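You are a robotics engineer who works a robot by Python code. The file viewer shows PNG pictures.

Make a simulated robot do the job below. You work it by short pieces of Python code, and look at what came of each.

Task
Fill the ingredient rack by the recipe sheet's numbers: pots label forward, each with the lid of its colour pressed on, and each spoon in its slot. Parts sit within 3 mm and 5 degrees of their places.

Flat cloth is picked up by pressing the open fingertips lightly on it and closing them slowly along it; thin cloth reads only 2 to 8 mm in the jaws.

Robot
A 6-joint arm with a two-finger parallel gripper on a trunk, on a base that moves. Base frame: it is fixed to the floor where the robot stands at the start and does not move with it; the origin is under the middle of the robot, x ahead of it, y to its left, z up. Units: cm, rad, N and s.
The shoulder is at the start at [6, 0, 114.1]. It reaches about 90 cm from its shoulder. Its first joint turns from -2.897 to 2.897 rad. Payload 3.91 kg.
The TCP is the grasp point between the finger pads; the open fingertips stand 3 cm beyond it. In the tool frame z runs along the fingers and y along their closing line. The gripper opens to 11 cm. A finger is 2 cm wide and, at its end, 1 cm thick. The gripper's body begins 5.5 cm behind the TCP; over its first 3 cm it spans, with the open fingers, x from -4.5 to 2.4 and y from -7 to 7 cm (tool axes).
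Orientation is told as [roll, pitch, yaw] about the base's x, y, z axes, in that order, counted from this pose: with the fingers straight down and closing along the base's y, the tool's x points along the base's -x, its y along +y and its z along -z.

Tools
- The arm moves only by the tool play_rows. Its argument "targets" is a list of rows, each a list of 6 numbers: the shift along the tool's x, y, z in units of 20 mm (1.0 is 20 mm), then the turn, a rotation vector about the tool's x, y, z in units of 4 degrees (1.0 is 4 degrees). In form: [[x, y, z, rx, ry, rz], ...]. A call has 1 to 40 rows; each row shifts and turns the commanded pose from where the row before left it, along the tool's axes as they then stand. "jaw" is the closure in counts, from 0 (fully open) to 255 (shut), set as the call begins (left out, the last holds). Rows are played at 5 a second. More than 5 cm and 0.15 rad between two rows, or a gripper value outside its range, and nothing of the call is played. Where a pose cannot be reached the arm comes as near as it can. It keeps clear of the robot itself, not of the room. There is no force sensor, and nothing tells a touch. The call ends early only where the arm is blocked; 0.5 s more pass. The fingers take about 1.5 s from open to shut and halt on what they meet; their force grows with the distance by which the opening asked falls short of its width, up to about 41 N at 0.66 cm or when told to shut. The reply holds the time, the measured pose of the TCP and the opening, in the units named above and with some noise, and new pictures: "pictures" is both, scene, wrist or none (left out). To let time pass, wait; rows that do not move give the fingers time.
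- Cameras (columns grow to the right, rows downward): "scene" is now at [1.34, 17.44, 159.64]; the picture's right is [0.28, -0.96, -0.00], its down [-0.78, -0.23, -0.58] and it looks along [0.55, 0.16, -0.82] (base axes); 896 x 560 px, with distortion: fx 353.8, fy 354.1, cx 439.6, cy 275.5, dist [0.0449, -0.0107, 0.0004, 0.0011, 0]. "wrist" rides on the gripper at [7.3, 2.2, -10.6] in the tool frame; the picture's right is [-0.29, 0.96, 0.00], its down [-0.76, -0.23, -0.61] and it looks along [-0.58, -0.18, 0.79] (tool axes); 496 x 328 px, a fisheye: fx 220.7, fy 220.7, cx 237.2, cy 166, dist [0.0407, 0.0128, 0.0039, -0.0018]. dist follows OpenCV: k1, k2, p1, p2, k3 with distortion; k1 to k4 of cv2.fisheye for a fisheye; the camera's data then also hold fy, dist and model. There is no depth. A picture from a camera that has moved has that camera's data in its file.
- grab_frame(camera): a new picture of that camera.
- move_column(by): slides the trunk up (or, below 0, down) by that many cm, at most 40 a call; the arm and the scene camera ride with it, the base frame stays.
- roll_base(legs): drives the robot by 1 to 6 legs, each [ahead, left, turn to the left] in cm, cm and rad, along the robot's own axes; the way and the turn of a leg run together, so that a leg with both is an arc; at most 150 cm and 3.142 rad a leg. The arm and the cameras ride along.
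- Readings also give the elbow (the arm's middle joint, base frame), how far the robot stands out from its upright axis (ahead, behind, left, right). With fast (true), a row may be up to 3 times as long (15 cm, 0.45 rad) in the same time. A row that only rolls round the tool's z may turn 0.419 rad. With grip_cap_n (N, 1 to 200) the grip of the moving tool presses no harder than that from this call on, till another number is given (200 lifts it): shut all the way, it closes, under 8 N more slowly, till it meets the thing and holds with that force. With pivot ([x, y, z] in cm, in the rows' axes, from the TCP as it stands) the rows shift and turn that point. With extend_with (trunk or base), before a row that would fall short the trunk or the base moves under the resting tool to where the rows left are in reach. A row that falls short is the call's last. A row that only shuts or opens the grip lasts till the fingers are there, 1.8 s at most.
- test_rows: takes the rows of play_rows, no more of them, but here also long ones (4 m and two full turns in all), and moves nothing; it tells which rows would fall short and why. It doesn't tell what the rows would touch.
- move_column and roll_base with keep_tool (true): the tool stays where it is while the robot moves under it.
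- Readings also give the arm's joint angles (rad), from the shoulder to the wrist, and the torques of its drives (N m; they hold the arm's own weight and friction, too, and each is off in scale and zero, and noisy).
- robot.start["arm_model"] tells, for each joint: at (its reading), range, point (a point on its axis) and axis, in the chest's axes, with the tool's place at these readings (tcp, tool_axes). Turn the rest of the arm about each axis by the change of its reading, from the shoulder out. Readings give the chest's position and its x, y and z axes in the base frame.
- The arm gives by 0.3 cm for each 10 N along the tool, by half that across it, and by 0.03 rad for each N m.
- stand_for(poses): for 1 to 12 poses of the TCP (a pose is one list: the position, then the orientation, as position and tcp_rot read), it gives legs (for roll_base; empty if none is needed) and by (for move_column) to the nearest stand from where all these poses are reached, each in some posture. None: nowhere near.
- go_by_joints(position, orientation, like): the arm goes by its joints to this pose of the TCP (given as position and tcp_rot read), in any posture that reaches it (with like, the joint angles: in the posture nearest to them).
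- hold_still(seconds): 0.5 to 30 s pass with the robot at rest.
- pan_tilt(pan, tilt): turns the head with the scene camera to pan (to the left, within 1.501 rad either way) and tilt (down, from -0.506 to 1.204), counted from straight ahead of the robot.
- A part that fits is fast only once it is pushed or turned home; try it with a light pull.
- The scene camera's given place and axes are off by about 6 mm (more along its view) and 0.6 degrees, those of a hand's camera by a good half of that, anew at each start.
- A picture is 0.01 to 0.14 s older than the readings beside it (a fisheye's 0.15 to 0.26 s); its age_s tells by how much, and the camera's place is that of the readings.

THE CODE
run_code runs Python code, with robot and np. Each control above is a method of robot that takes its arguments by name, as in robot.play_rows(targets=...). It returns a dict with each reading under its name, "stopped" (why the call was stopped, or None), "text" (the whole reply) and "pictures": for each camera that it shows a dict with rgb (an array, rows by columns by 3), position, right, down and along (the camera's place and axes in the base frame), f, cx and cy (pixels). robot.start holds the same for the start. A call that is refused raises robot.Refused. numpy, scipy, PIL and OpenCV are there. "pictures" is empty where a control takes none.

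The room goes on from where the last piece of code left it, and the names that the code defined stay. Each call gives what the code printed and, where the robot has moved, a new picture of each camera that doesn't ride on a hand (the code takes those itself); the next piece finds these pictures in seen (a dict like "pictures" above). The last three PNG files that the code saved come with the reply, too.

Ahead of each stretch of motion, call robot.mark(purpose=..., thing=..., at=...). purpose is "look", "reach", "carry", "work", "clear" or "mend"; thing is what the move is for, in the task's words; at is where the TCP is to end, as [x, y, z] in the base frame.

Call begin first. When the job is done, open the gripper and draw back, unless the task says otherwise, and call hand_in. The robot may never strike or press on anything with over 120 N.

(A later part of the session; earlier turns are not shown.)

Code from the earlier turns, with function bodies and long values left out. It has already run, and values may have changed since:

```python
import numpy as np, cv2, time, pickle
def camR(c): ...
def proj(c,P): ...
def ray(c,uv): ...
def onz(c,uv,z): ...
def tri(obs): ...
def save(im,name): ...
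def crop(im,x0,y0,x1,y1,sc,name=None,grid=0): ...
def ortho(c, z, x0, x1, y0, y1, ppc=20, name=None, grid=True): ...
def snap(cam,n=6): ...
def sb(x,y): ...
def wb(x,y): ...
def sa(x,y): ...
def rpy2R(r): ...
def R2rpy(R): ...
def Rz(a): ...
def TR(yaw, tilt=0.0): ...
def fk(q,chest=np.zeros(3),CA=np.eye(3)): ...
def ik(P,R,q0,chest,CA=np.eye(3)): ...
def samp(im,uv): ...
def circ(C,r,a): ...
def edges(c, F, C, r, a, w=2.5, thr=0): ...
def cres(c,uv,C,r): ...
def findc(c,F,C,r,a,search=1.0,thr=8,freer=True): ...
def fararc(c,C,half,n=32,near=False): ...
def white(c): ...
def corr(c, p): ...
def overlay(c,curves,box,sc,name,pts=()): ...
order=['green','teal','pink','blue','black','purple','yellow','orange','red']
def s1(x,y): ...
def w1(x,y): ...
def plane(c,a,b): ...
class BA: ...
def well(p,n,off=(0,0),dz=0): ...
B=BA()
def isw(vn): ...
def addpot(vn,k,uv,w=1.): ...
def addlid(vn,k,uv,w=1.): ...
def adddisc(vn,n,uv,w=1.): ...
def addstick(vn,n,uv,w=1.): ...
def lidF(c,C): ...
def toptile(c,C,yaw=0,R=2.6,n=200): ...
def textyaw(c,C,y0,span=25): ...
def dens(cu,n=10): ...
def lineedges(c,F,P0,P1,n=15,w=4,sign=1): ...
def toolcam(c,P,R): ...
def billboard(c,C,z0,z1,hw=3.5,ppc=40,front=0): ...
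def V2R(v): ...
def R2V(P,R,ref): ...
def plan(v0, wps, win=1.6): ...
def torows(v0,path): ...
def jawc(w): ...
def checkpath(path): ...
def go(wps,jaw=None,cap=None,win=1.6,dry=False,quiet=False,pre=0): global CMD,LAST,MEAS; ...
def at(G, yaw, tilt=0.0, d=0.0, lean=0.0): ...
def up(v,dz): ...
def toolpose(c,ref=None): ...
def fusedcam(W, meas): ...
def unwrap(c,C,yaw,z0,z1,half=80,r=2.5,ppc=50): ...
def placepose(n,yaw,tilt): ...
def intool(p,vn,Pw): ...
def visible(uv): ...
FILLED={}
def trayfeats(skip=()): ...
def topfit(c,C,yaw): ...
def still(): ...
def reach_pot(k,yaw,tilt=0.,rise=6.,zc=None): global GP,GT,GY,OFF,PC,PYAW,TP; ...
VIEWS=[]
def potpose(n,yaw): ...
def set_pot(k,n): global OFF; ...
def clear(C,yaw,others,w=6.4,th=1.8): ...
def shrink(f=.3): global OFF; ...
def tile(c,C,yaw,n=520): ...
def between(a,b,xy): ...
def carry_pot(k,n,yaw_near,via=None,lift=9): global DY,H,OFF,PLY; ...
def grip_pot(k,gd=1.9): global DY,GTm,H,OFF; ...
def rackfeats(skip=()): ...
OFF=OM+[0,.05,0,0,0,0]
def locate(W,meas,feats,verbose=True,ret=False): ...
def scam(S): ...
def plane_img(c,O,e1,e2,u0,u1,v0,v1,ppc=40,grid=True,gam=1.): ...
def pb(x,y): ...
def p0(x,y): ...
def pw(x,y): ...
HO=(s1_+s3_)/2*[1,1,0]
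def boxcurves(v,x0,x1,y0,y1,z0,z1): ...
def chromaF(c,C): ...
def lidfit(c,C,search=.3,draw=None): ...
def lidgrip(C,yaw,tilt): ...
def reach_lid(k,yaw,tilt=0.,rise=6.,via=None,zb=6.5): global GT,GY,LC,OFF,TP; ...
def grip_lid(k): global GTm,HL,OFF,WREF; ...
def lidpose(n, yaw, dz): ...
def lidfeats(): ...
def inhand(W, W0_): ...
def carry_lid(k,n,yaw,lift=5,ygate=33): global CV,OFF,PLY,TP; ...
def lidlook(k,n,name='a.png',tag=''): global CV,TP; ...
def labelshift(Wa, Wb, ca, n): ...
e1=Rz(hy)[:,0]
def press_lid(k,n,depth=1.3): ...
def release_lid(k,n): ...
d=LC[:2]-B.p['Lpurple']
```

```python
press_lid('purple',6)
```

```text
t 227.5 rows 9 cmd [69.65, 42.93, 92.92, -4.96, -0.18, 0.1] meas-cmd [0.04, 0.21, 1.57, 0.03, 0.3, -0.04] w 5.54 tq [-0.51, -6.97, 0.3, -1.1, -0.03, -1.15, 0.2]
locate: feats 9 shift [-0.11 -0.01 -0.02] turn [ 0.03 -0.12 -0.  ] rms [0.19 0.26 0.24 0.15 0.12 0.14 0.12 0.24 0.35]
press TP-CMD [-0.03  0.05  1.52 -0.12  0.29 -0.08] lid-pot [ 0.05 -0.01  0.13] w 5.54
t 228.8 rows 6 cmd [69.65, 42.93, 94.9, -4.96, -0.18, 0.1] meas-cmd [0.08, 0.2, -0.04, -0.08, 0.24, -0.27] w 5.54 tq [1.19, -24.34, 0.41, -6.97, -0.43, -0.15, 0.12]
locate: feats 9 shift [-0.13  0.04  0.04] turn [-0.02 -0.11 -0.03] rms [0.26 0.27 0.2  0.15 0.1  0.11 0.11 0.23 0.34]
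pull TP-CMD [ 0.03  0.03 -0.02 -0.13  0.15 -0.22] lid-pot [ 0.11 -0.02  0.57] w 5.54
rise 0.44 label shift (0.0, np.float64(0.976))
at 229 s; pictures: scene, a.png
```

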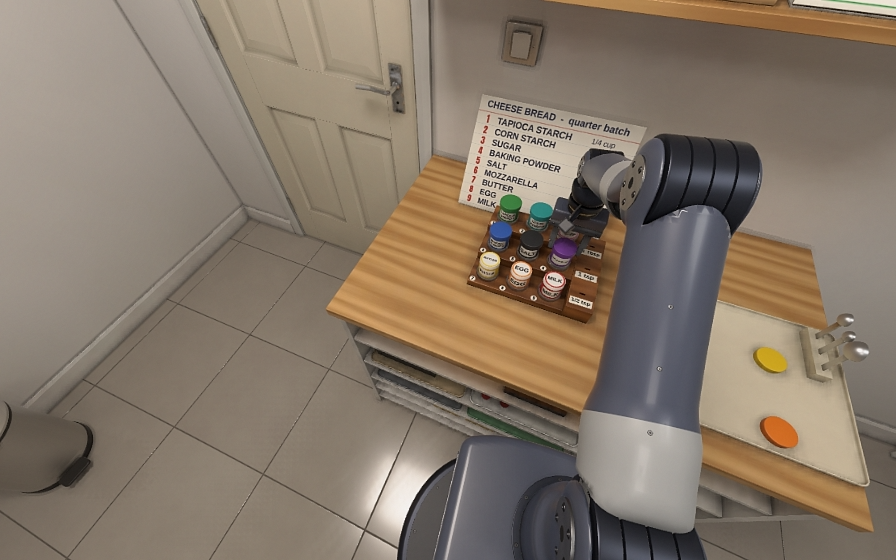

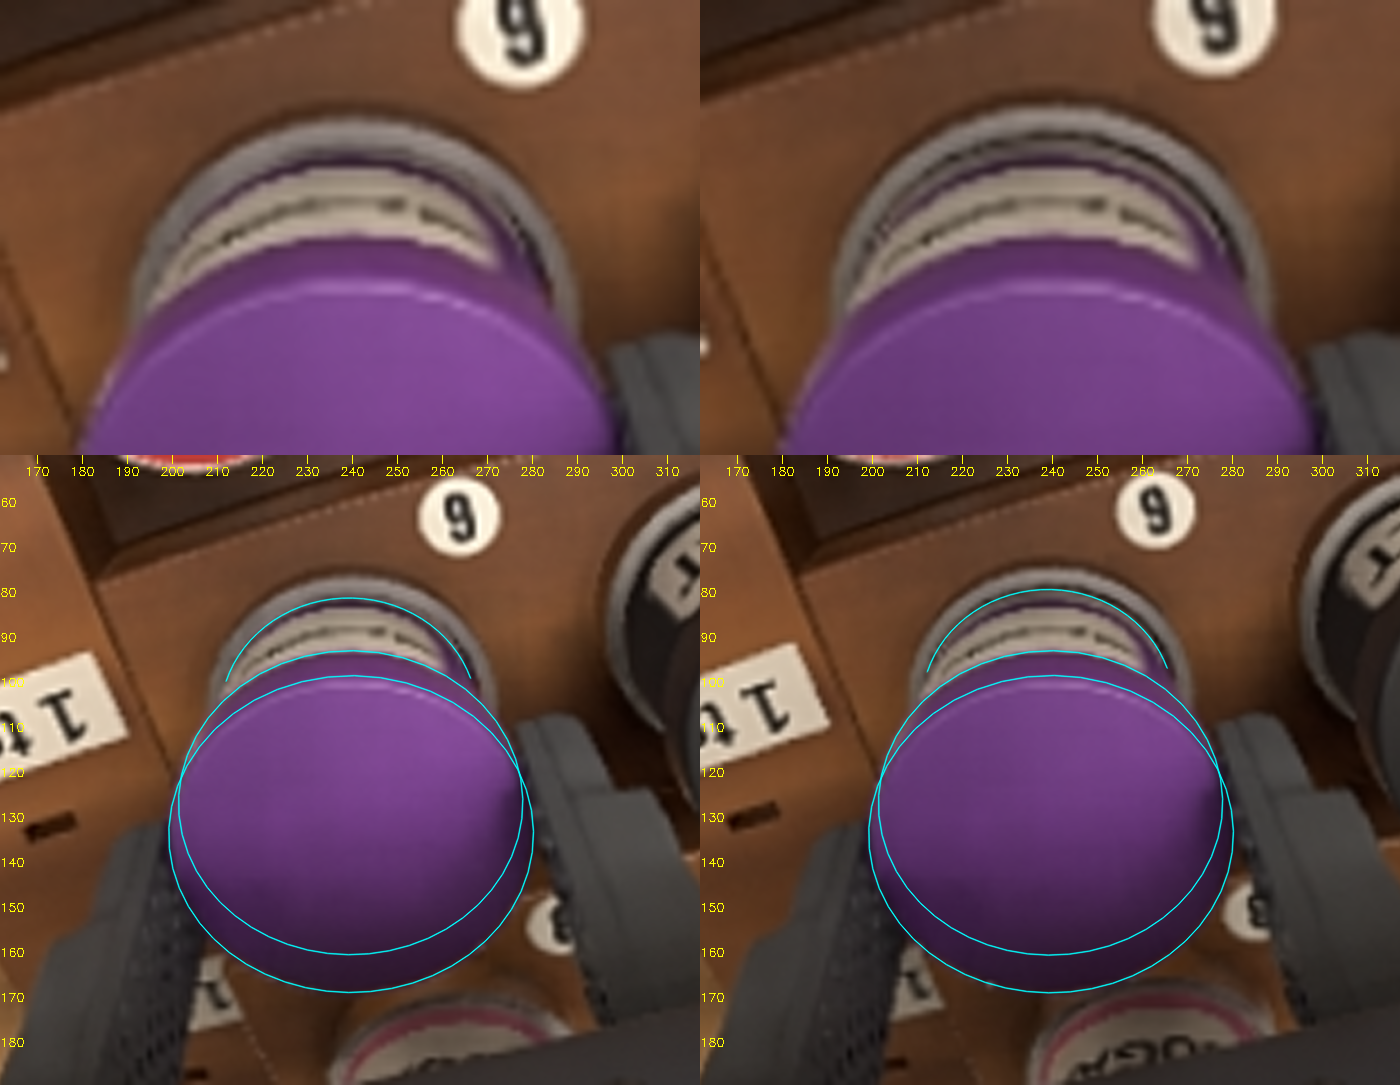

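```python
release_lid('purple',6)
reach_lid('yellow',-70,0,rise=3.7)
c=VIEWS[-1][4]; g=lidgrip(LC,GY,GT); R=V2R(g)
for nm,x,r_,z in[('big',-3.9,2.1,92.5),('small',0,1.2,91.4),('mid',4,1.45,91.7)]:
    p=R.T@(HO+e1*x+[0,0,z]-g[:3]); d=np.maximum(np.abs(p-[0,0,-8.5])-[2.4,5.5,3],0); d2=np.maximum(np.abs(p-[-2.25,0,-8.5])-[2.25,2.5,3],0); print(nm,p.round(1),np.linalg.norm(d)-r_,np.linalg.norm(d2)-r_)
```

```text
t 230.2 rows 1 cmd [69.65, 42.93, 94.1, -4.96, -0.18, 0.1] meas-cmd [-0.05, 0.16, 0.07, -0.08, 0.36, -0.16] w 6.84 tq [-0.52, -23.35, 0.2, -6.31, -0.04, -0.02, 0.19]
locate: feats 8 shift [-0.08  0.06 -0.04] turn [-0.01 -0.08  0.03] rms [0.32 0.27 0.23 0.18 0.15 0.16 0.13 0.47]
t 234.2 rows 16 cmd [58.99, -4.39, 88.32, -70.0, 0.03, 0.03] meas-cmd [-0.1, 0.0, -0.04, 0.1, -0.03, 0.03] w 6.84 tq [-0.33, -25.39, 0.31, -6.66, 0.02, 0.03, 0.19]
locate: feats 2 shift [-0.01  0.1   0.07] turn [-0.09  0.04  0.08] rms [0.19 0.24]
OFF [-0.12 -0.14  0.01  0.05  0.1  -0.08] lid d [0.05 0.01 0.  ] 2.793 0.22 30 30
big [-8.  -2.8 -7.1] 3.5117125138536163 1.424296753230955
small [-9.7  0.7 -6. ] 6.1017561533866465 4.001756153386647
mid [-11.4   4.3  -6.3] 7.585134245215396 5.720515327551399
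at 234 s; pictures: scene, b.png, a.png
```

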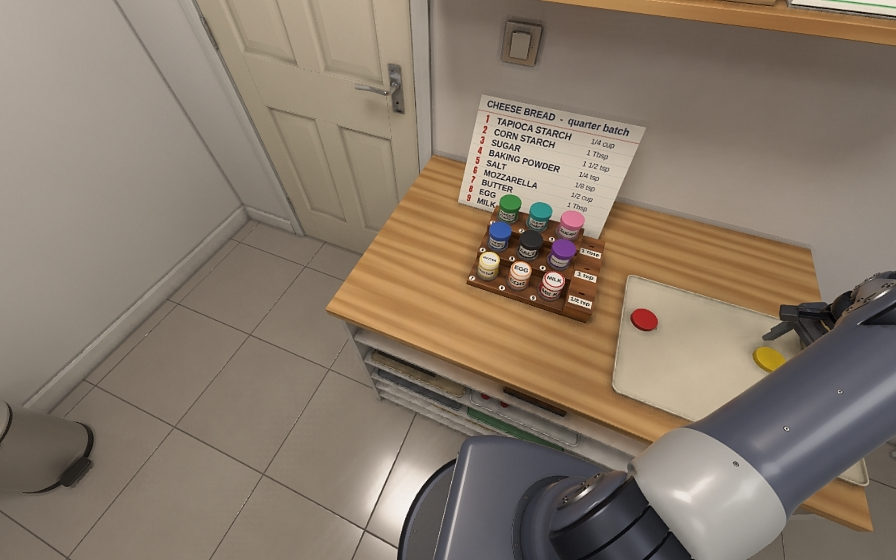

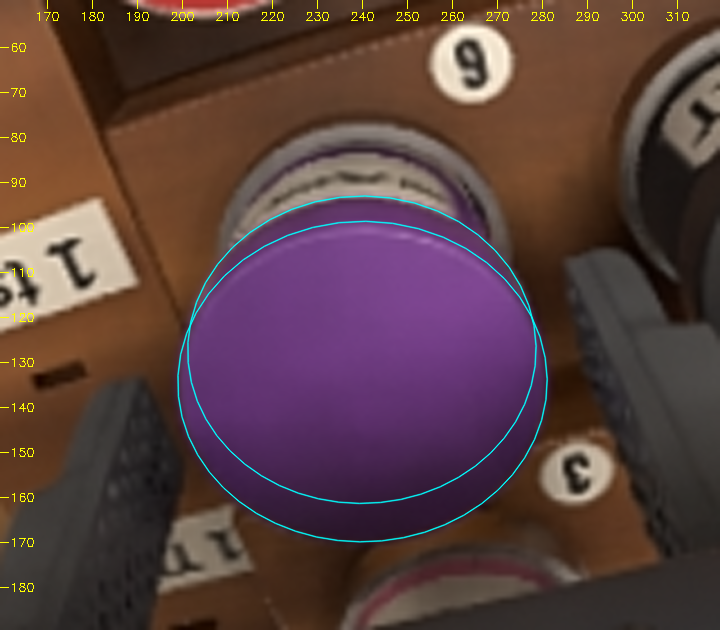

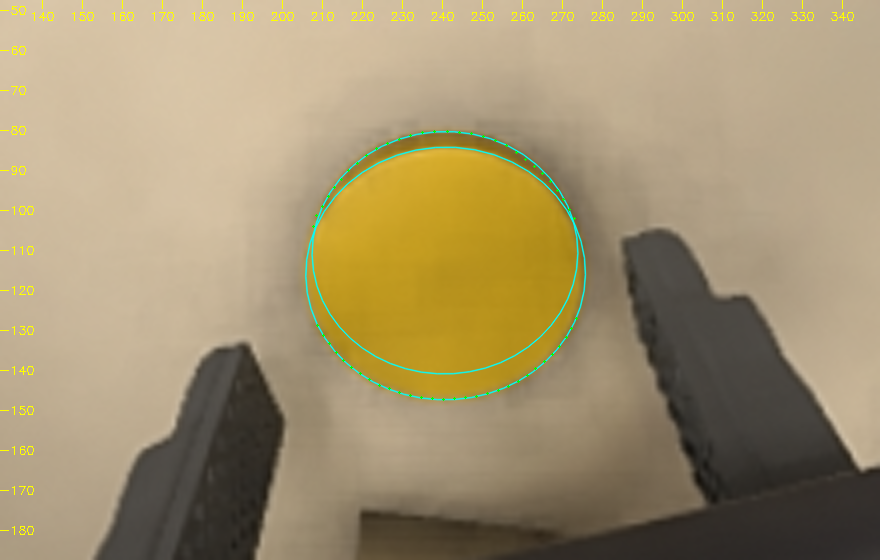

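```python
grip_lid('yellow'); carry_lid('yellow',7,-5,lift=5.5)
```

```text
t 236.7 rows 2 cmd [59.04, -4.31, 85.39, -70.02, -0.02, 0.05] meas-cmd [-0.03, 0.21, 0.04, 0.18, -0.15, -0.34] w 5.53 tq [-0.02, -25.19, 0.42, -6.9, 0.03, 0.12, 0.17]
locate: feats 1 shift [0.01 0.08 0.02] turn [-0.05  0.02 -0.04] rms [0.15]
grip OFF [-0.04  0.15  0.03  0.18 -0.12 -0.41] HL [-0.12  0.01  2.07] moved [0.14 0.07 0.  ] 2.801 0.19 26 25
t 241.5 rows 20 cmd [62.85, 59.48, 93.87, -5.0, -0.12, -0.33] meas-cmd [0.01, 0.08, 0.07, -0.04, 0.12, -0.01] w 5.53 tq [0.14, -22.56, 0.37, -6.31, 0.11, 0.02, 0.12]
locate: feats 6 shift [ 0.08  0.06 -0.11] turn [0.   0.02 0.02] rms [0.13 0.11 0.13 0.13 0.15 0.1 ]
OFF [ 0.03  0.11  0.21  0.02  0.12 -0.07] lid-pot [0.14 0.02 2.27] tilt err [ 0.15 -0.04] w 5.53
at 242 s; pictures: scene, b.png, a.png
```

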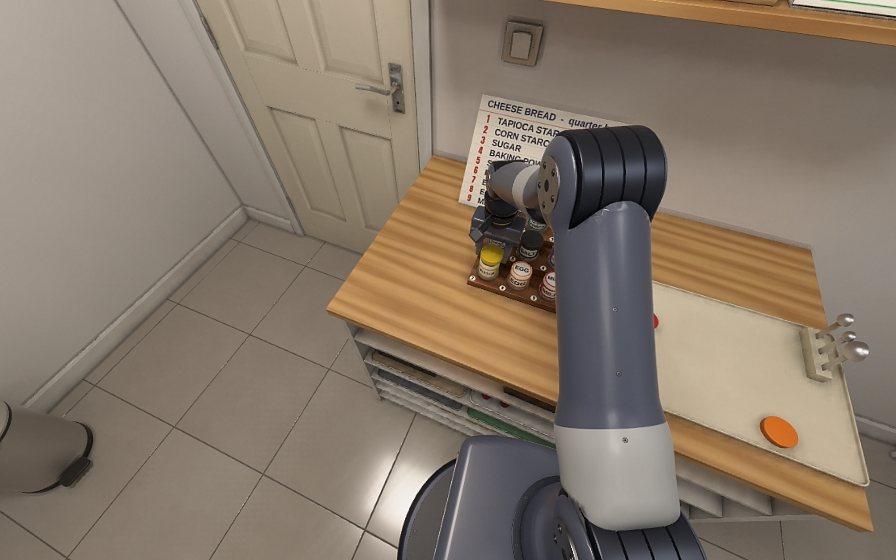

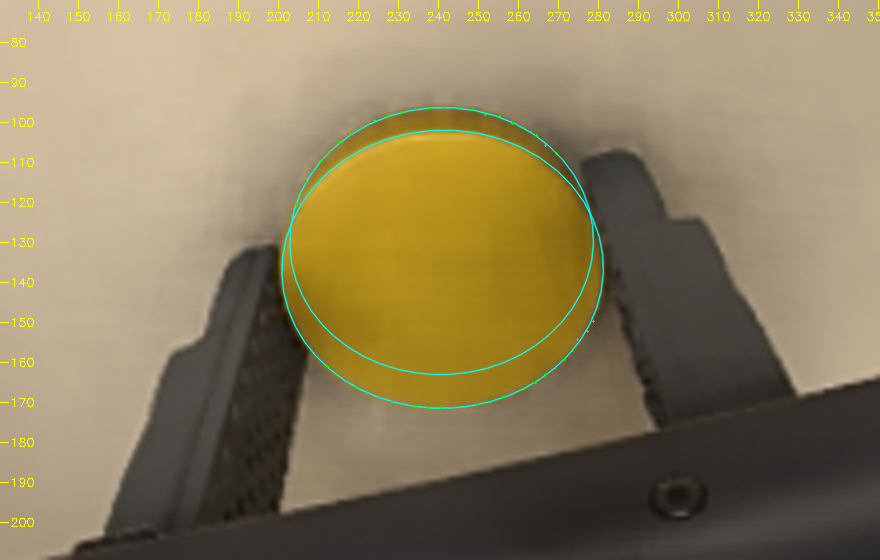

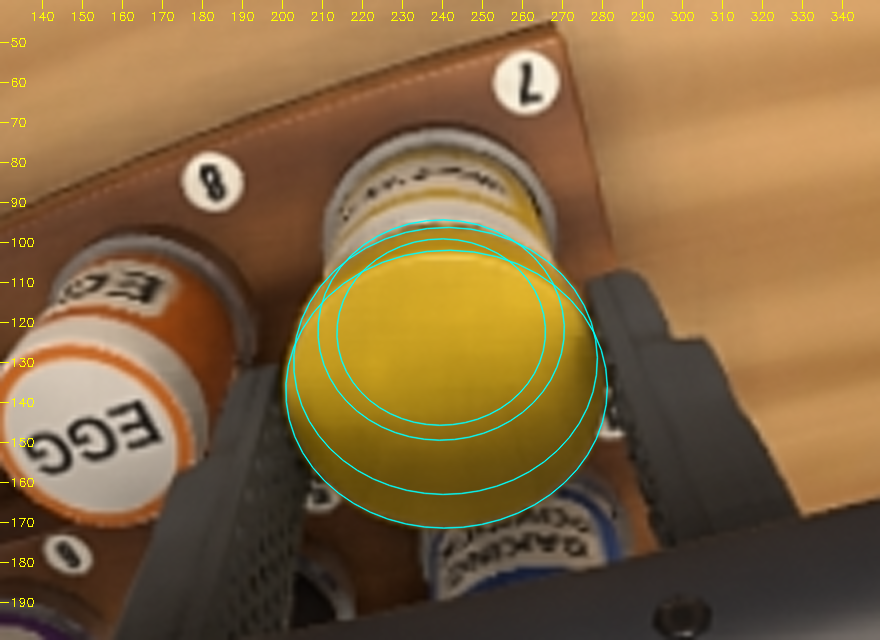

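```python
OM=np.array([-.06,.04,.07,0,.03,-.03])
press_lid('yellow',7)
```

```text
t 243.4 rows 9 cmd [62.76, 59.5, 90.37, -5.01, -0.23, -0.31] meas-cmd [-0.02, 0.15, 1.51, -0.03, 0.51, 0.02] w 5.53 tq [0.5, -4.97, 0.33, 0.02, -0.23, -0.95, 0.17]
locate: feats 8 shift [-0.06  0.12 -0.04] turn [ 0.03  0.   -0.03] rms [0.21 0.18 0.16 0.14 0.11 0.15 0.18 0.12]
press TP-CMD [-0.    0.08  1.57  0.02  0.49  0.  ] lid-pot [ 0.03 -0.    0.13] w 5.53
t 245.0 rows 6 cmd [62.76, 59.5, 92.35, -5.01, -0.23, -0.31] meas-cmd [-0.01, 0.17, 0.05, 0.03, 0.28, -0.09] w 5.53 tq [0.57, -22.33, 0.36, -5.7, -0.11, 0.34, 0.13]
locate: feats 8 shift [-0.05  0.08  0.03] turn [ 0.01 -0.03 -0.04] rms [0.16 0.16 0.15 0.12 0.14 0.17 0.16 0.13]
pull TP-CMD [-0.04  0.03  0.1  -0.    0.23 -0.15] lid-pot [-0.01 -0.04  0.64] w 5.53
rise 0.5 label shift (-0.1, np.float64(0.927))
at 245 s; pictures: scene, a.png
```

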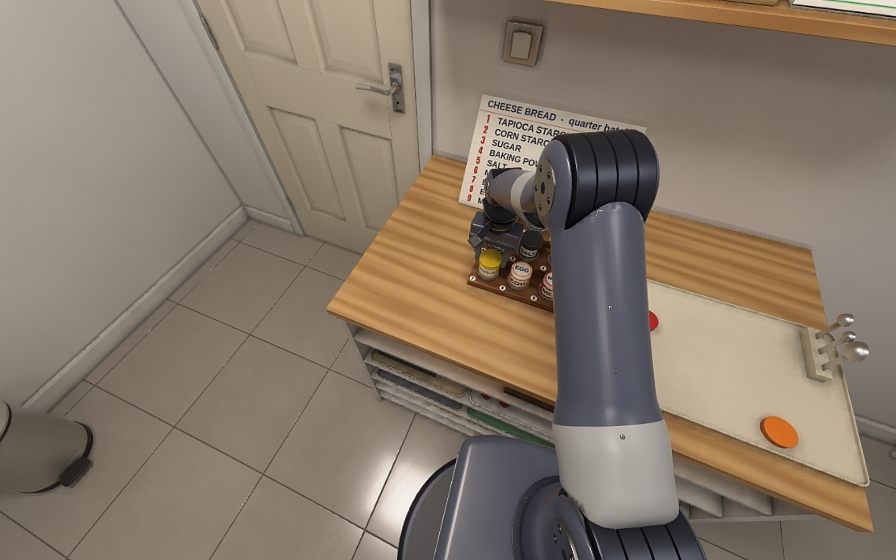

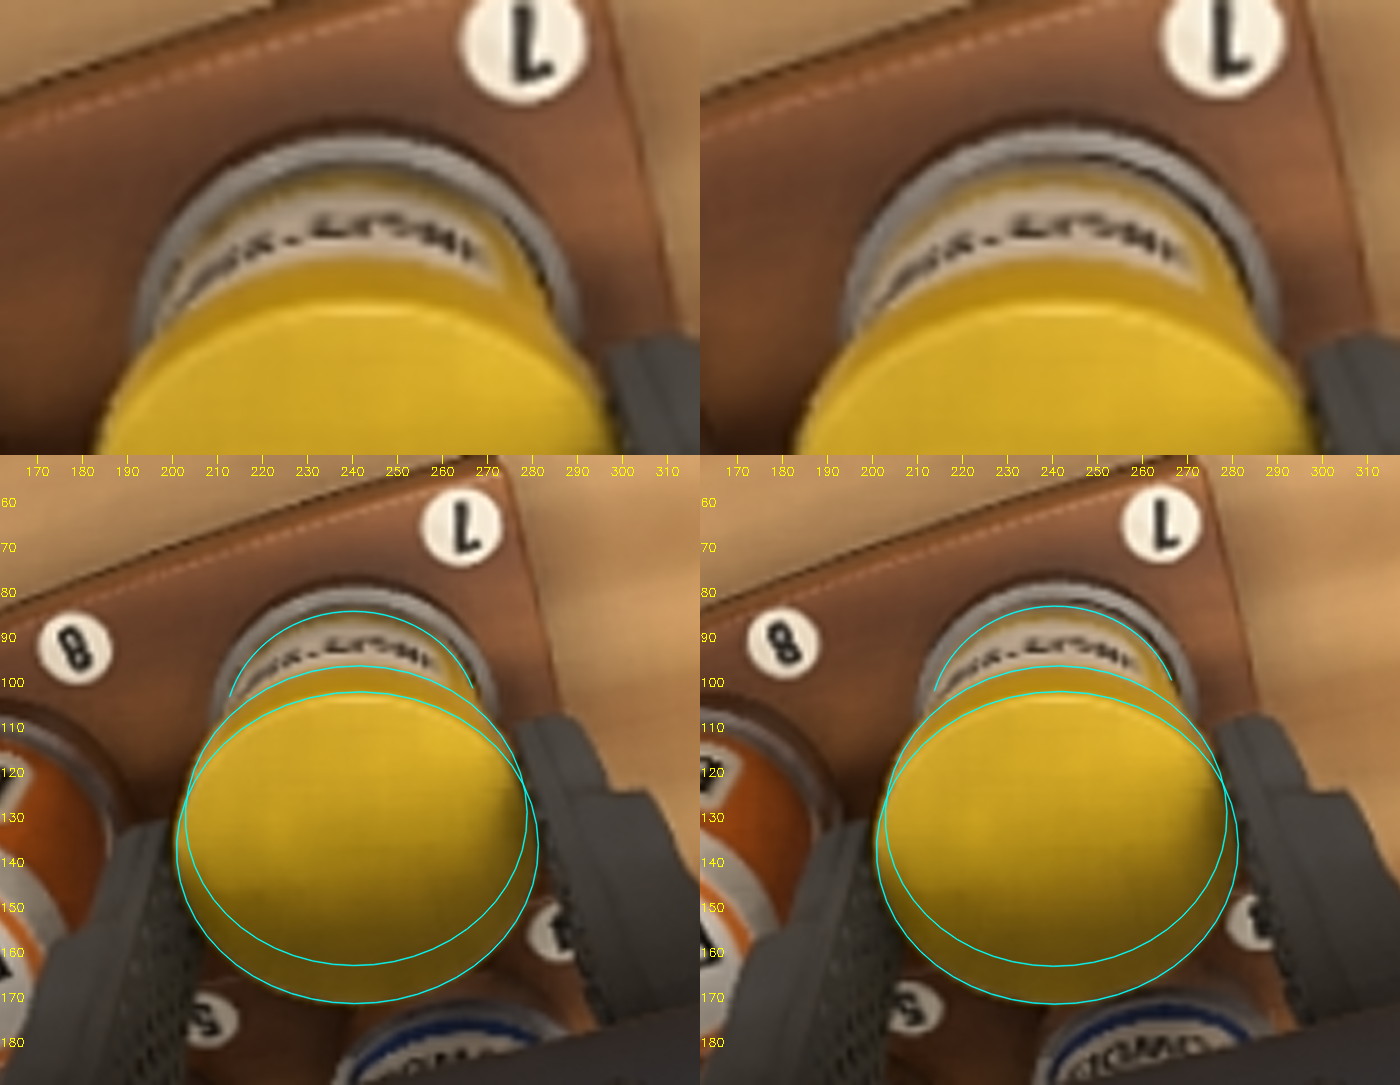

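```python
from scipy.ndimage import gaussian_filter
def followed(vp,vq,n):
    C=FILLED[n]; fl=well(B.p,n)[2]; a=fararc(vp[4],C,.7,31,near=True); z=np.arange(1.9,3.3,.07)
    P=np.stack([circ(np.r_[C[:2],fl+zz],2.5,a) for zz in z])
    hp=lambda W:(lambda g:gaussian_filter(g,.5)-gaussian_filter(g,1.5))(np.log(W['rgb'].mean(2)+20))
    A,Bm=hp(vp[2]),hp(vq[2]); u=proj(vp[4],P); d=proj(vq[4],P)-u; ref=samp(A,u); fs=np.arange(-.6,1.61,.1)
    sc=[np.corrcoef(ref.ravel(),samp(Bm,u+f*d).ravel())[0,1] for f in fs]
    return 'share left behind %.1f (corr %.3f), px if left %s'%(fs[np.argmax(sc)],max(sc),d.mean((0,1)).round(2))
for n,k in enumerate(order[:7],1):
    vp=[v for v in VIEWS if v[0] in('lpress','lpress2') and v[1]==k][-1]; vq=[v for v in VIEWS if v[0]=='lpull' and v[1]==k][-1]; print(k,followed(vp,vq,n))
```

```text
green share left behind -0.0 (corr 0.999), px if left [-0.27 -3.5 ]
teal share left behind -0.0 (corr 0.994), px if left [ 0.32 -3.7 ]
pink share left behind -0.0 (corr 0.998), px if left [-0.1  -3.84]
blue share left behind -0.0 (corr 0.988), px if left [ 0.13 -2.31]
black share left behind -0.0 (corr 0.996), px if left [ 0.33 -1.94]
purple share left behind -0.0 (corr 0.992), px if left [-0.22 -2.26]
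yellow share left behind -0.0 (corr 0.993), px if left [ 0.56 -1.54]
at 245 s; pictures: none, as the robot has not moved
```

```python
release_lid('yellow',7)
reach_lid('orange',-8,0,rise=3.7)
```

```text
t 246.3 rows 1 cmd [62.76, 59.5, 91.55, -5.01, -0.23, -0.31] meas-cmd [0.05, 0.14, 0.04, -0.15, 0.11, -0.03] w 6.81 tq [-0.18, -22.7, 0.29, -5.81, 0.08, 0.0, 0.12]
locate: feats 8 shift [-0.09  0.08 -0.08] turn [ 0.04 -0.04 -0.05] rms [0.19 0.18 0.18 0.13 0.12 0.14 0.18 0.11]
t 251.3 rows 20 cmd [43.04, -2.86, 88.32, -8.0, -0.03, 0.03] meas-cmd [-0.26, 0.08, -0.0, 0.04, 0.37, -0.2] w 6.81 tq [-0.57, -20.75, 0.39, -4.93, 0.04, 0.0, 0.2]
locate: feats 1 shift [-0.02 -0.01  0.02] turn [ 0.01 -0.04 -0.01] rms [0.14]
OFF [-0.23 -0.03 -0.03  0.05  0.31 -0.21] lid d [-0.04 -0.01  0.  ] 2.775 0.2 30 30
at 251 s; pictures: scene, b.png, a.png
```

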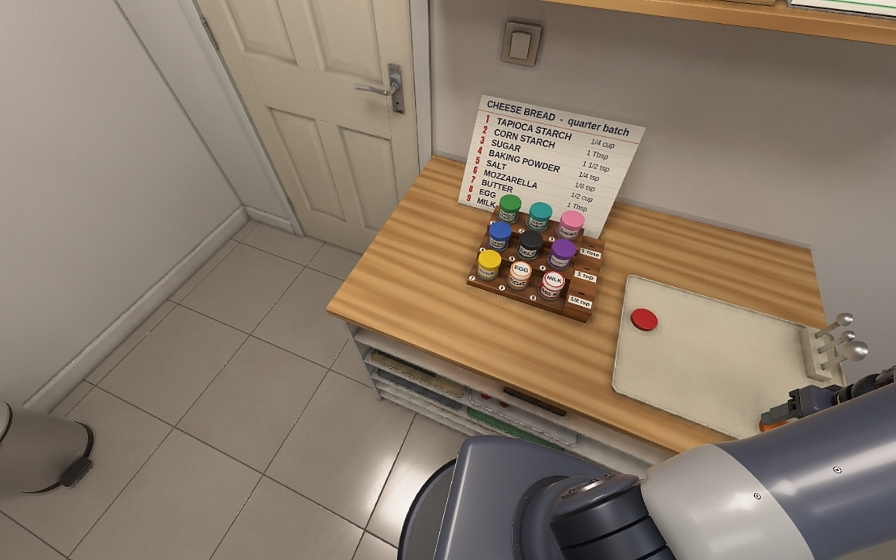

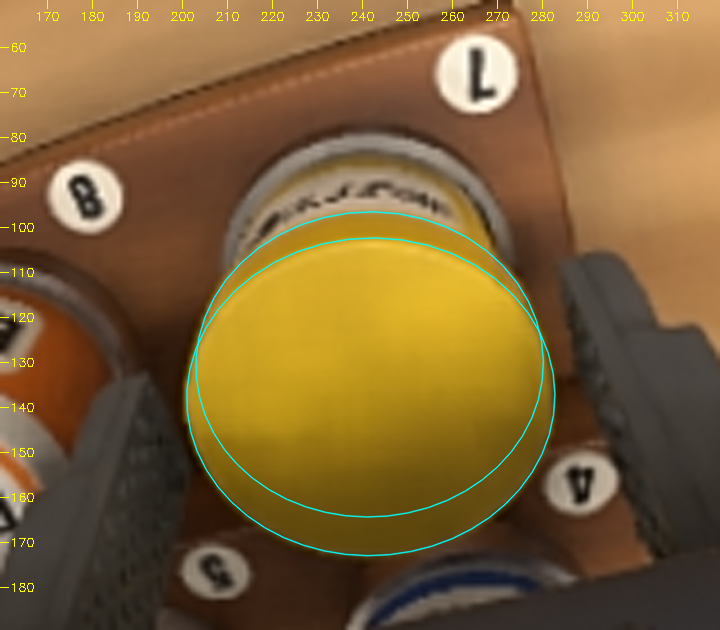

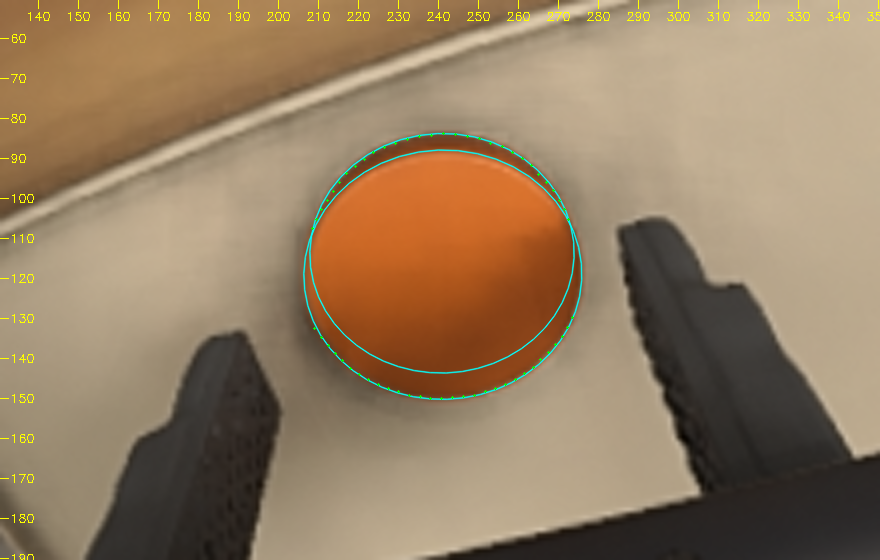

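```python
grip_lid('orange'); carry_lid('orange',8,-5,lift=4.5)
```

```text
t 253.6 rows 2 cmd [43.08, -2.84, 85.41, -8.02, -0.14, 0.1] meas-cmd [-0.03, 0.11, -0.02, -0.23, -0.09, -0.05] w 5.53 tq [-0.28, -20.65, 0.31, -4.43, 0.1, 0.1, 0.14]
locate: feats 1 shift [-0.    0.03 -0.  ] turn [-0.02  0.    0.03] rms [0.09]
grip OFF [-0.1   0.05 -0.03 -0.22 -0.1  -0.14] HL [0.01 0.01 2.03] moved [0.01 0.04 0.  ] 2.771 0.21 25 26
t 258.5 rows 19 cmd [62.26, 51.52, 93.82, -5.0, -0.27, -0.01] meas-cmd [0.09, 0.2, -0.01, -0.1, 0.1, -0.22] w 5.53 tq [0.3, -21.41, 0.25, -5.71, 0.02, -0.01, 0.1]
locate: feats 5 shift [-0.01  0.06 -0.02] turn [-0.01 -0.01 -0.01] rms [0.21 0.13 0.12 0.17 0.29]
OFF [ 0.05  0.17  0.09 -0.13  0.1  -0.18] lid-pot [0.11 0.08 2.15] tilt err [ 0.07 -0.15] w 5.53
at 258 s; pictures: scene, b.png, a.png
```

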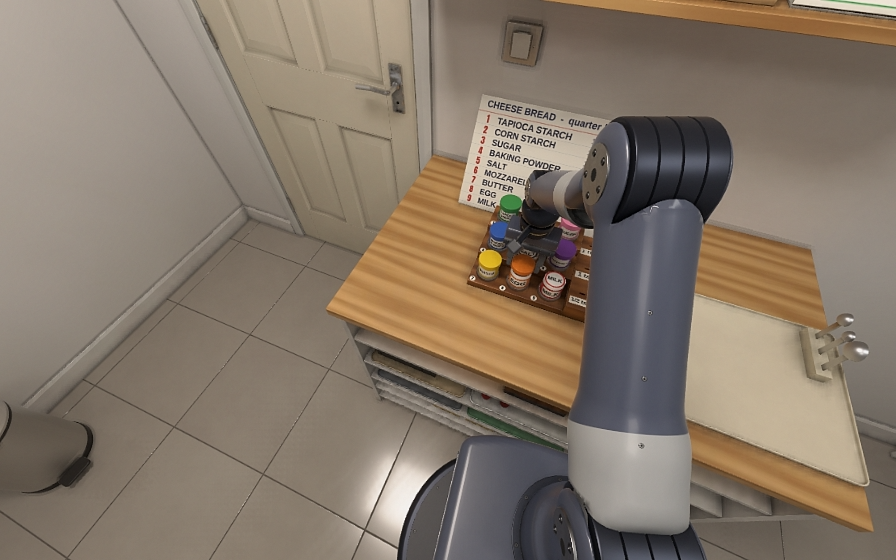

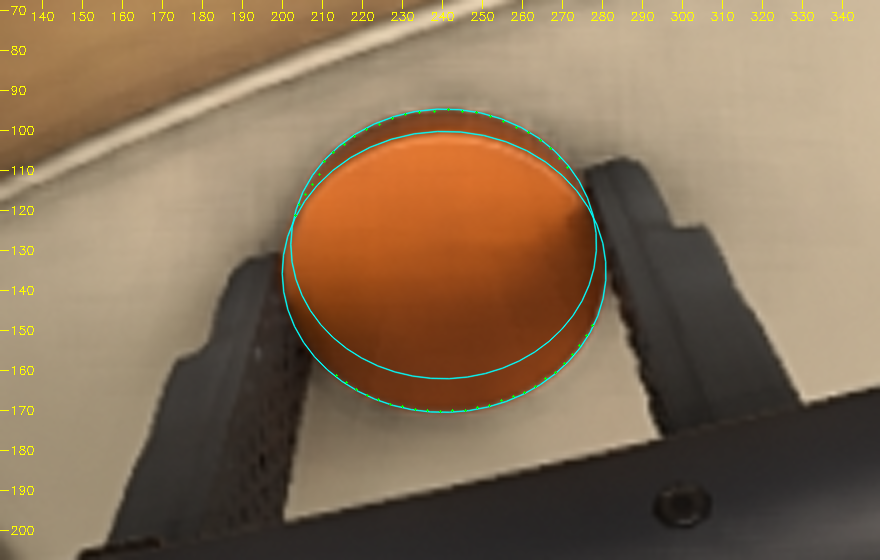

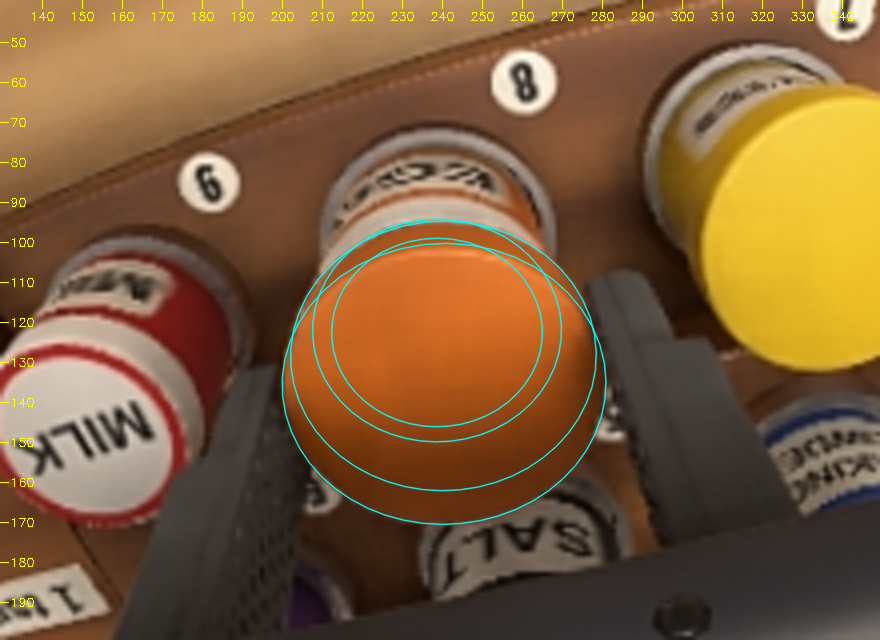

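```python
press_lid('orange',8); print(followed(VIEWS[-2],VIEWS[-1],8))
```

```text
t 260.5 rows 9 cmd [62.21, 51.51, 90.38, -4.93, -0.3, 0.07] meas-cmd [-0.02, 0.11, 1.59, -0.22, 0.36, -0.41] w 5.53 tq [0.65, -4.99, 0.38, 0.71, -0.41, -0.69, 0.16]
locate: feats 7 shift [-0.04  0.05  0.02] turn [ 0.   -0.03 -0.02] rms [0.19 0.15 0.19 0.13 0.16 0.15 0.36]
press TP-CMD [ 0.01  0.08  1.55 -0.24  0.35 -0.39] lid-pot [ 0.03 -0.02  0.17] w 5.53
t 261.8 rows 6 cmd [62.21, 51.51, 92.36, -4.93, -0.3, 0.07] meas-cmd [-0.06, 0.13, 0.11, -0.22, 0.02, -0.76] w 5.53 tq [1.79, -22.35, 0.39, -6.01, -0.64, 0.18, 0.11]
locate: feats 8 shift [-0.05  0.07 -0.02] turn [-0.07  0.01 -0.03] rms [0.24 0.19 0.2  0.14 0.14 0.13 0.09 0.33]
pull TP-CMD [-0.04  0.    0.1  -0.21  0.05 -0.71] lid-pot [-0.03 -0.08  0.71] w 5.53
rise 0.53 label shift (0.0, np.float64(0.936))
share left behind -0.0 (corr 0.996), px if left [ 0.76 -1.47]
at 262 s; pictures: scene, a.png
```

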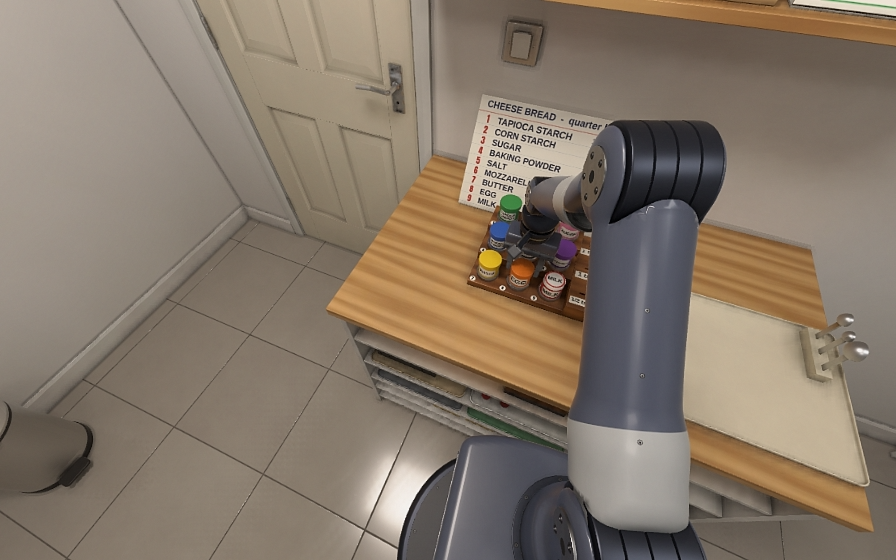

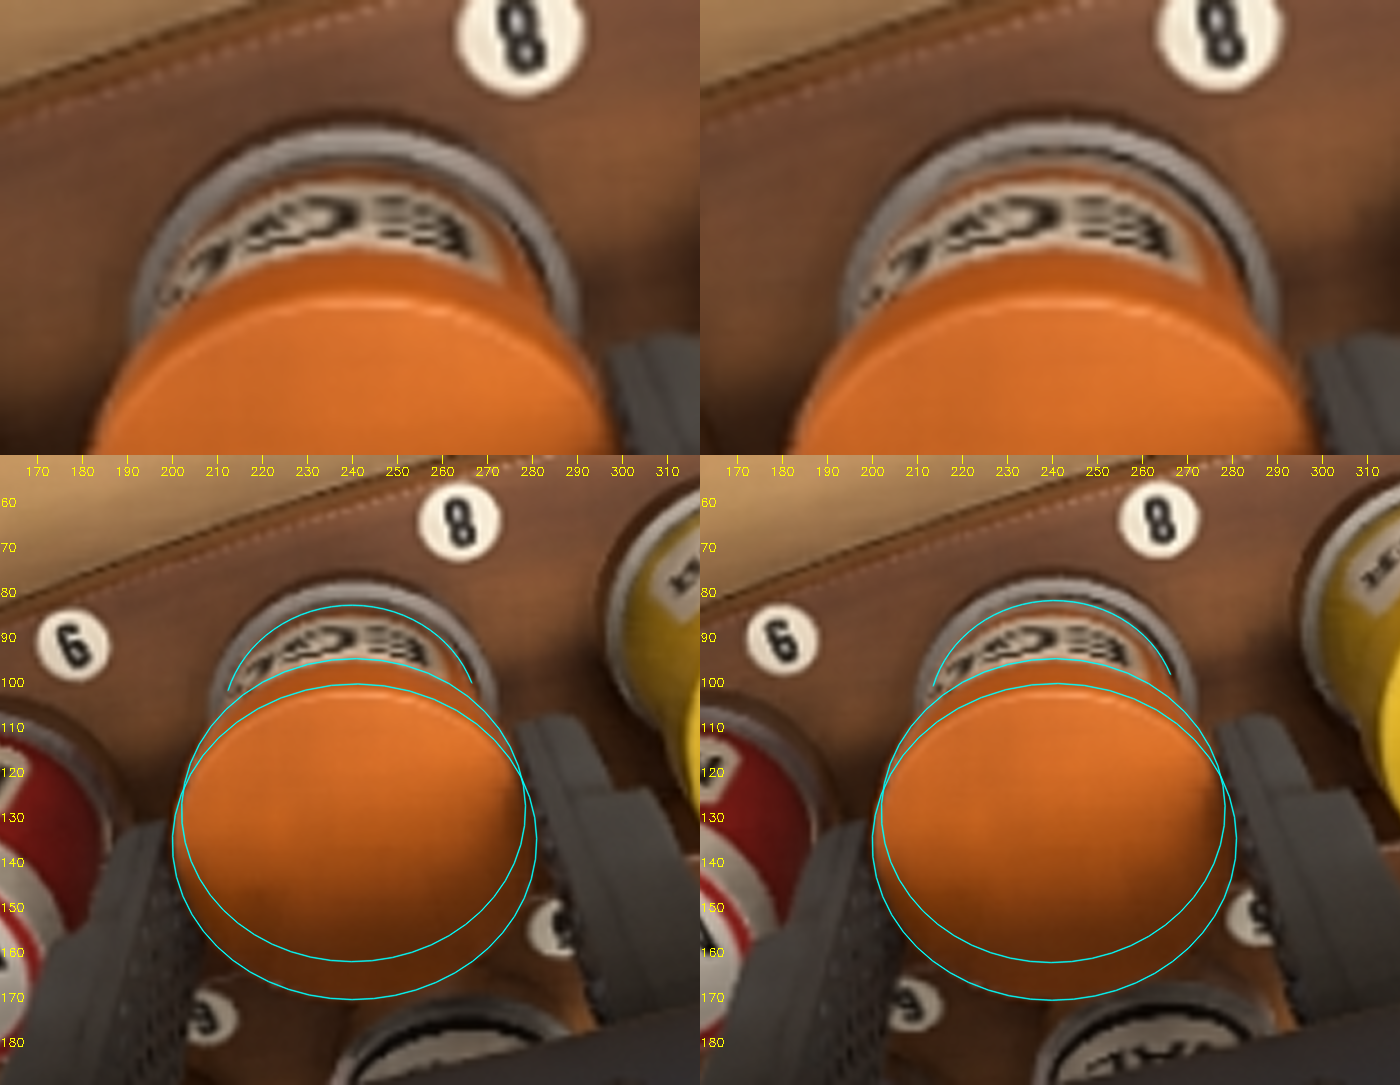

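```python
release_lid('orange',8)
reach_lid('red',-52,0,rise=3.7,via=(61.6,35,94.8))
```

```text
t 263.3 rows 1 cmd [62.21, 51.51, 91.61, -4.93, -0.3, 0.07] meas-cmd [0.01, 0.03, 0.08, -0.22, 0.13, -0.01] w 6.84 tq [0.06, -21.04, 0.32, -5.94, 0.06, 0.17, 0.14]
locate: feats 7 shift [-0.04  0.07  0.04] turn [-0.05 -0.04  0.  ] rms [0.18 0.14 0.2  0.13 0.14 0.15 0.35]
t 266.3 rows 13 cmd [61.25, 20.86, 88.32, -52.0, -0.03, 0.03] meas-cmd [-0.12, 0.1, -0.03, -0.2, -0.2, 0.08] w 6.84 tq [0.41, -21.96, 0.34, -5.13, 0.04, 0.0, 0.11]
locate: feats 1 shift [-0.03  0.23  0.02] turn [-0.16 -0.02 -0.  ] rms [0.16]
OFF [-0.02 -0.13  0.03 -0.25 -0.07  0.08] lid d [-0.01  0.05  0.  ] 2.772 0.18 30 30
at 266 s; pictures: scene, b.png, a.png
```

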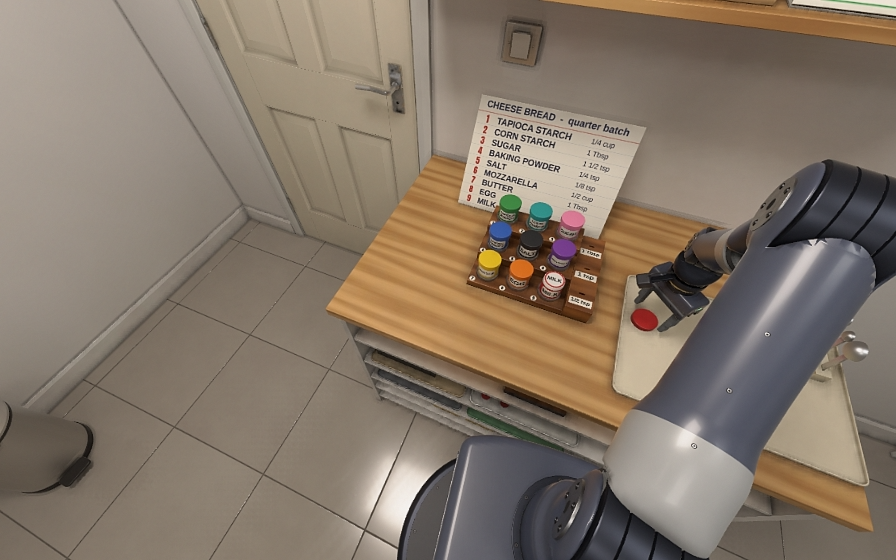

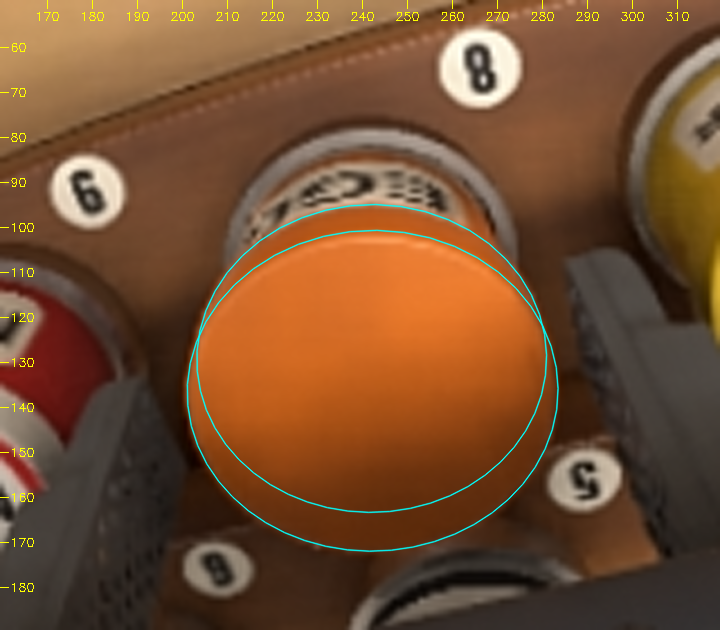

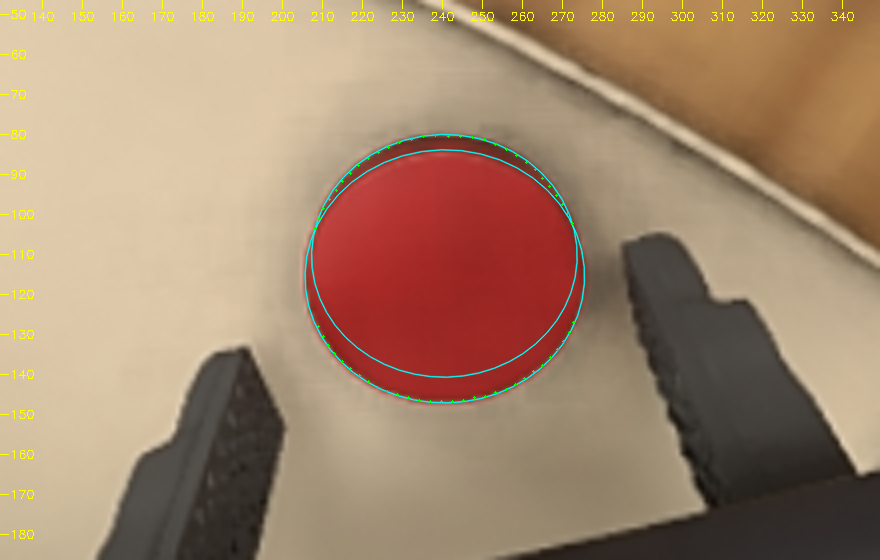

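```python
grip_lid('red'); carry_lid('red',9,-5,lift=5.5,ygate=33)
```

```text
t 268.9 rows 2 cmd [61.22, 20.97, 85.39, -51.9, 0.01, -0.01] meas-cmd [-0.06, 0.13, 0.1, -0.01, -0.07, -0.1] w 5.48 tq [0.06, -22.37, 0.34, -4.85, 0.04, 0.09, 0.14]
locate: feats 0 shift [0. 0. 0.] turn [0. 0. 0.] rms []
grip OFF [-0.09  0.09  0.12 -0.01 -0.09 -0.2 ] HL [-0.07 -0.01  2.16] moved [0.   0.07 0.  ] 2.787 0.17 26 25
t 271.6 rows 12 cmd [61.44, 43.58, 93.96, -5.0, -0.11, -0.19] meas-cmd [-0.14, 0.23, 0.12, -0.1, 0.11, -0.27] w 5.48 tq [0.03, -19.96, 0.31, -5.88, 0.0, 0.18, 0.18]
locate: feats 8 shift [-0.07  0.05  0.04] turn [ 0.03  0.04 -0.01] rms [0.29 0.26 0.19 0.21 0.12 0.27 0.3  0.24]
OFF [-0.17  0.12  0.09 -0.09  0.08 -0.37] lid-pot [-0.1   0.04  2.15] tilt err [ 0.05 -0.34] w 5.48
at 272 s; pictures: scene, b.png, a.png
```

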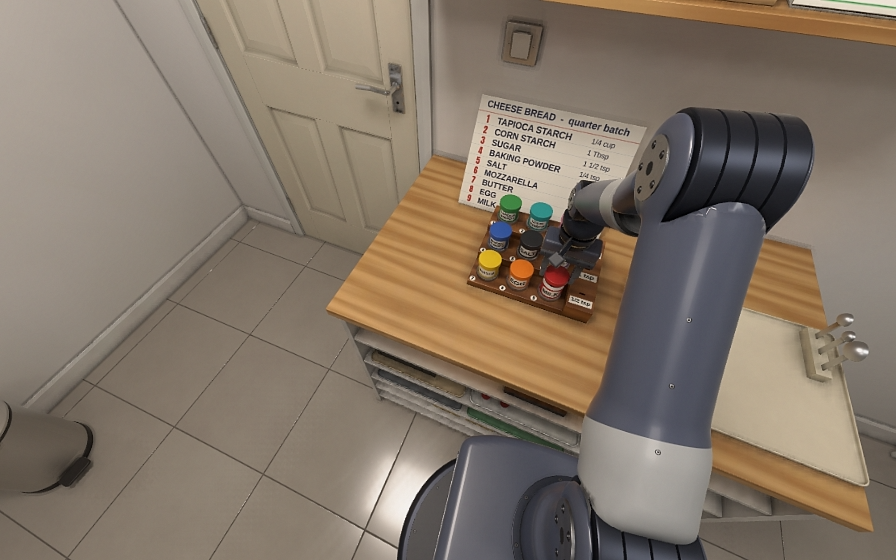

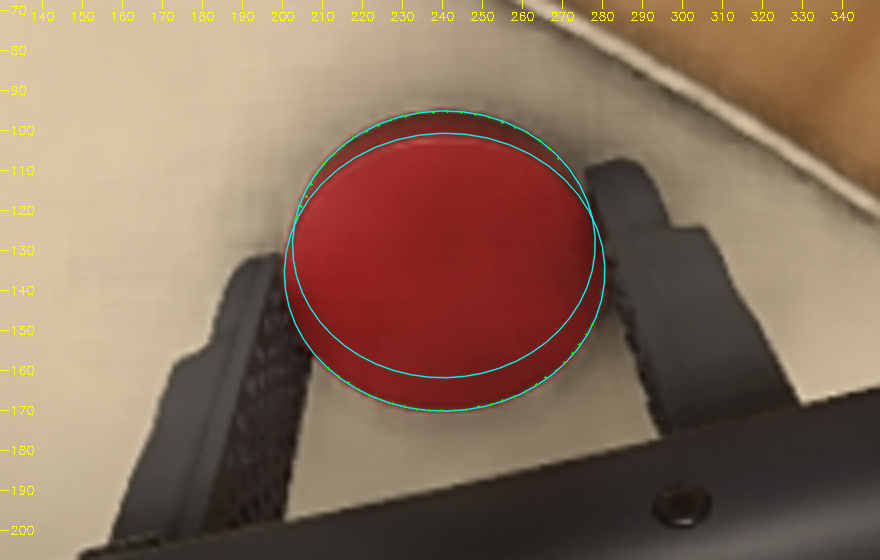

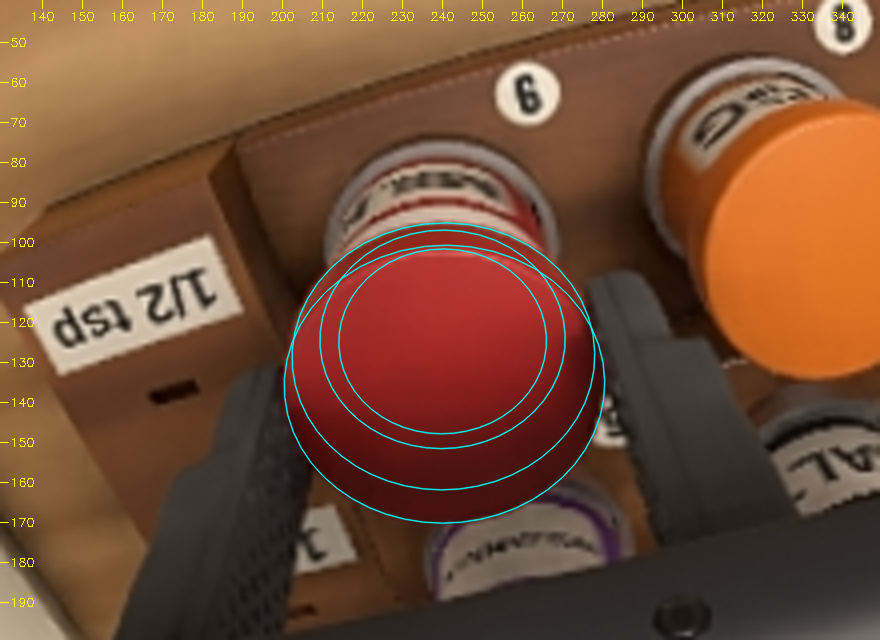

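```python
press_lid('red',9); print(followed(VIEWS[-2],VIEWS[-1],9))
```

```text
t 273.5 rows 9 cmd [61.49, 43.59, 90.52, -4.96, -0.13, -0.02] meas-cmd [0.02, 0.17, 1.5, -0.2, 0.36, -0.16] w 5.48 tq [-0.48, -6.3, 0.23, -1.27, 0.2, -0.86, 0.11]
locate: feats 8 shift [-0.13  0.02  0.02] turn [ 0.06 -0.   -0.01] rms [0.4  0.38 0.3  0.17 0.16 0.32 0.28 0.33]
press TP-CMD [-0.06  0.1   1.41 -0.15  0.29 -0.21] lid-pot [0.06 0.02 0.03] w 5.48
t 274.8 rows 6 cmd [61.49, 43.59, 92.5, -4.96, -0.13, -0.02] meas-cmd [-0.1, 0.22, 0.02, -0.14, 0.19, -0.1] w 5.48 tq [-0.08, -19.99, 0.25, -5.88, 0.07, 0.16, 0.14]
locate: feats 8 shift [-0.09  0.03  0.07] turn [ 0.07 -0.01  0.02] rms [0.32 0.27 0.31 0.16 0.13 0.34 0.32 0.3 ]
pull TP-CMD [-0.09  0.13  0.03 -0.13  0.05 -0.11] lid-pot [0.02 0.05 0.63] w 5.48
rise 0.6 label shift (0.0, np.float64(0.987))
share left behind -0.0 (corr 0.999), px if left [-0.1  -1.74]
at 275 s; pictures: scene, a.png
```

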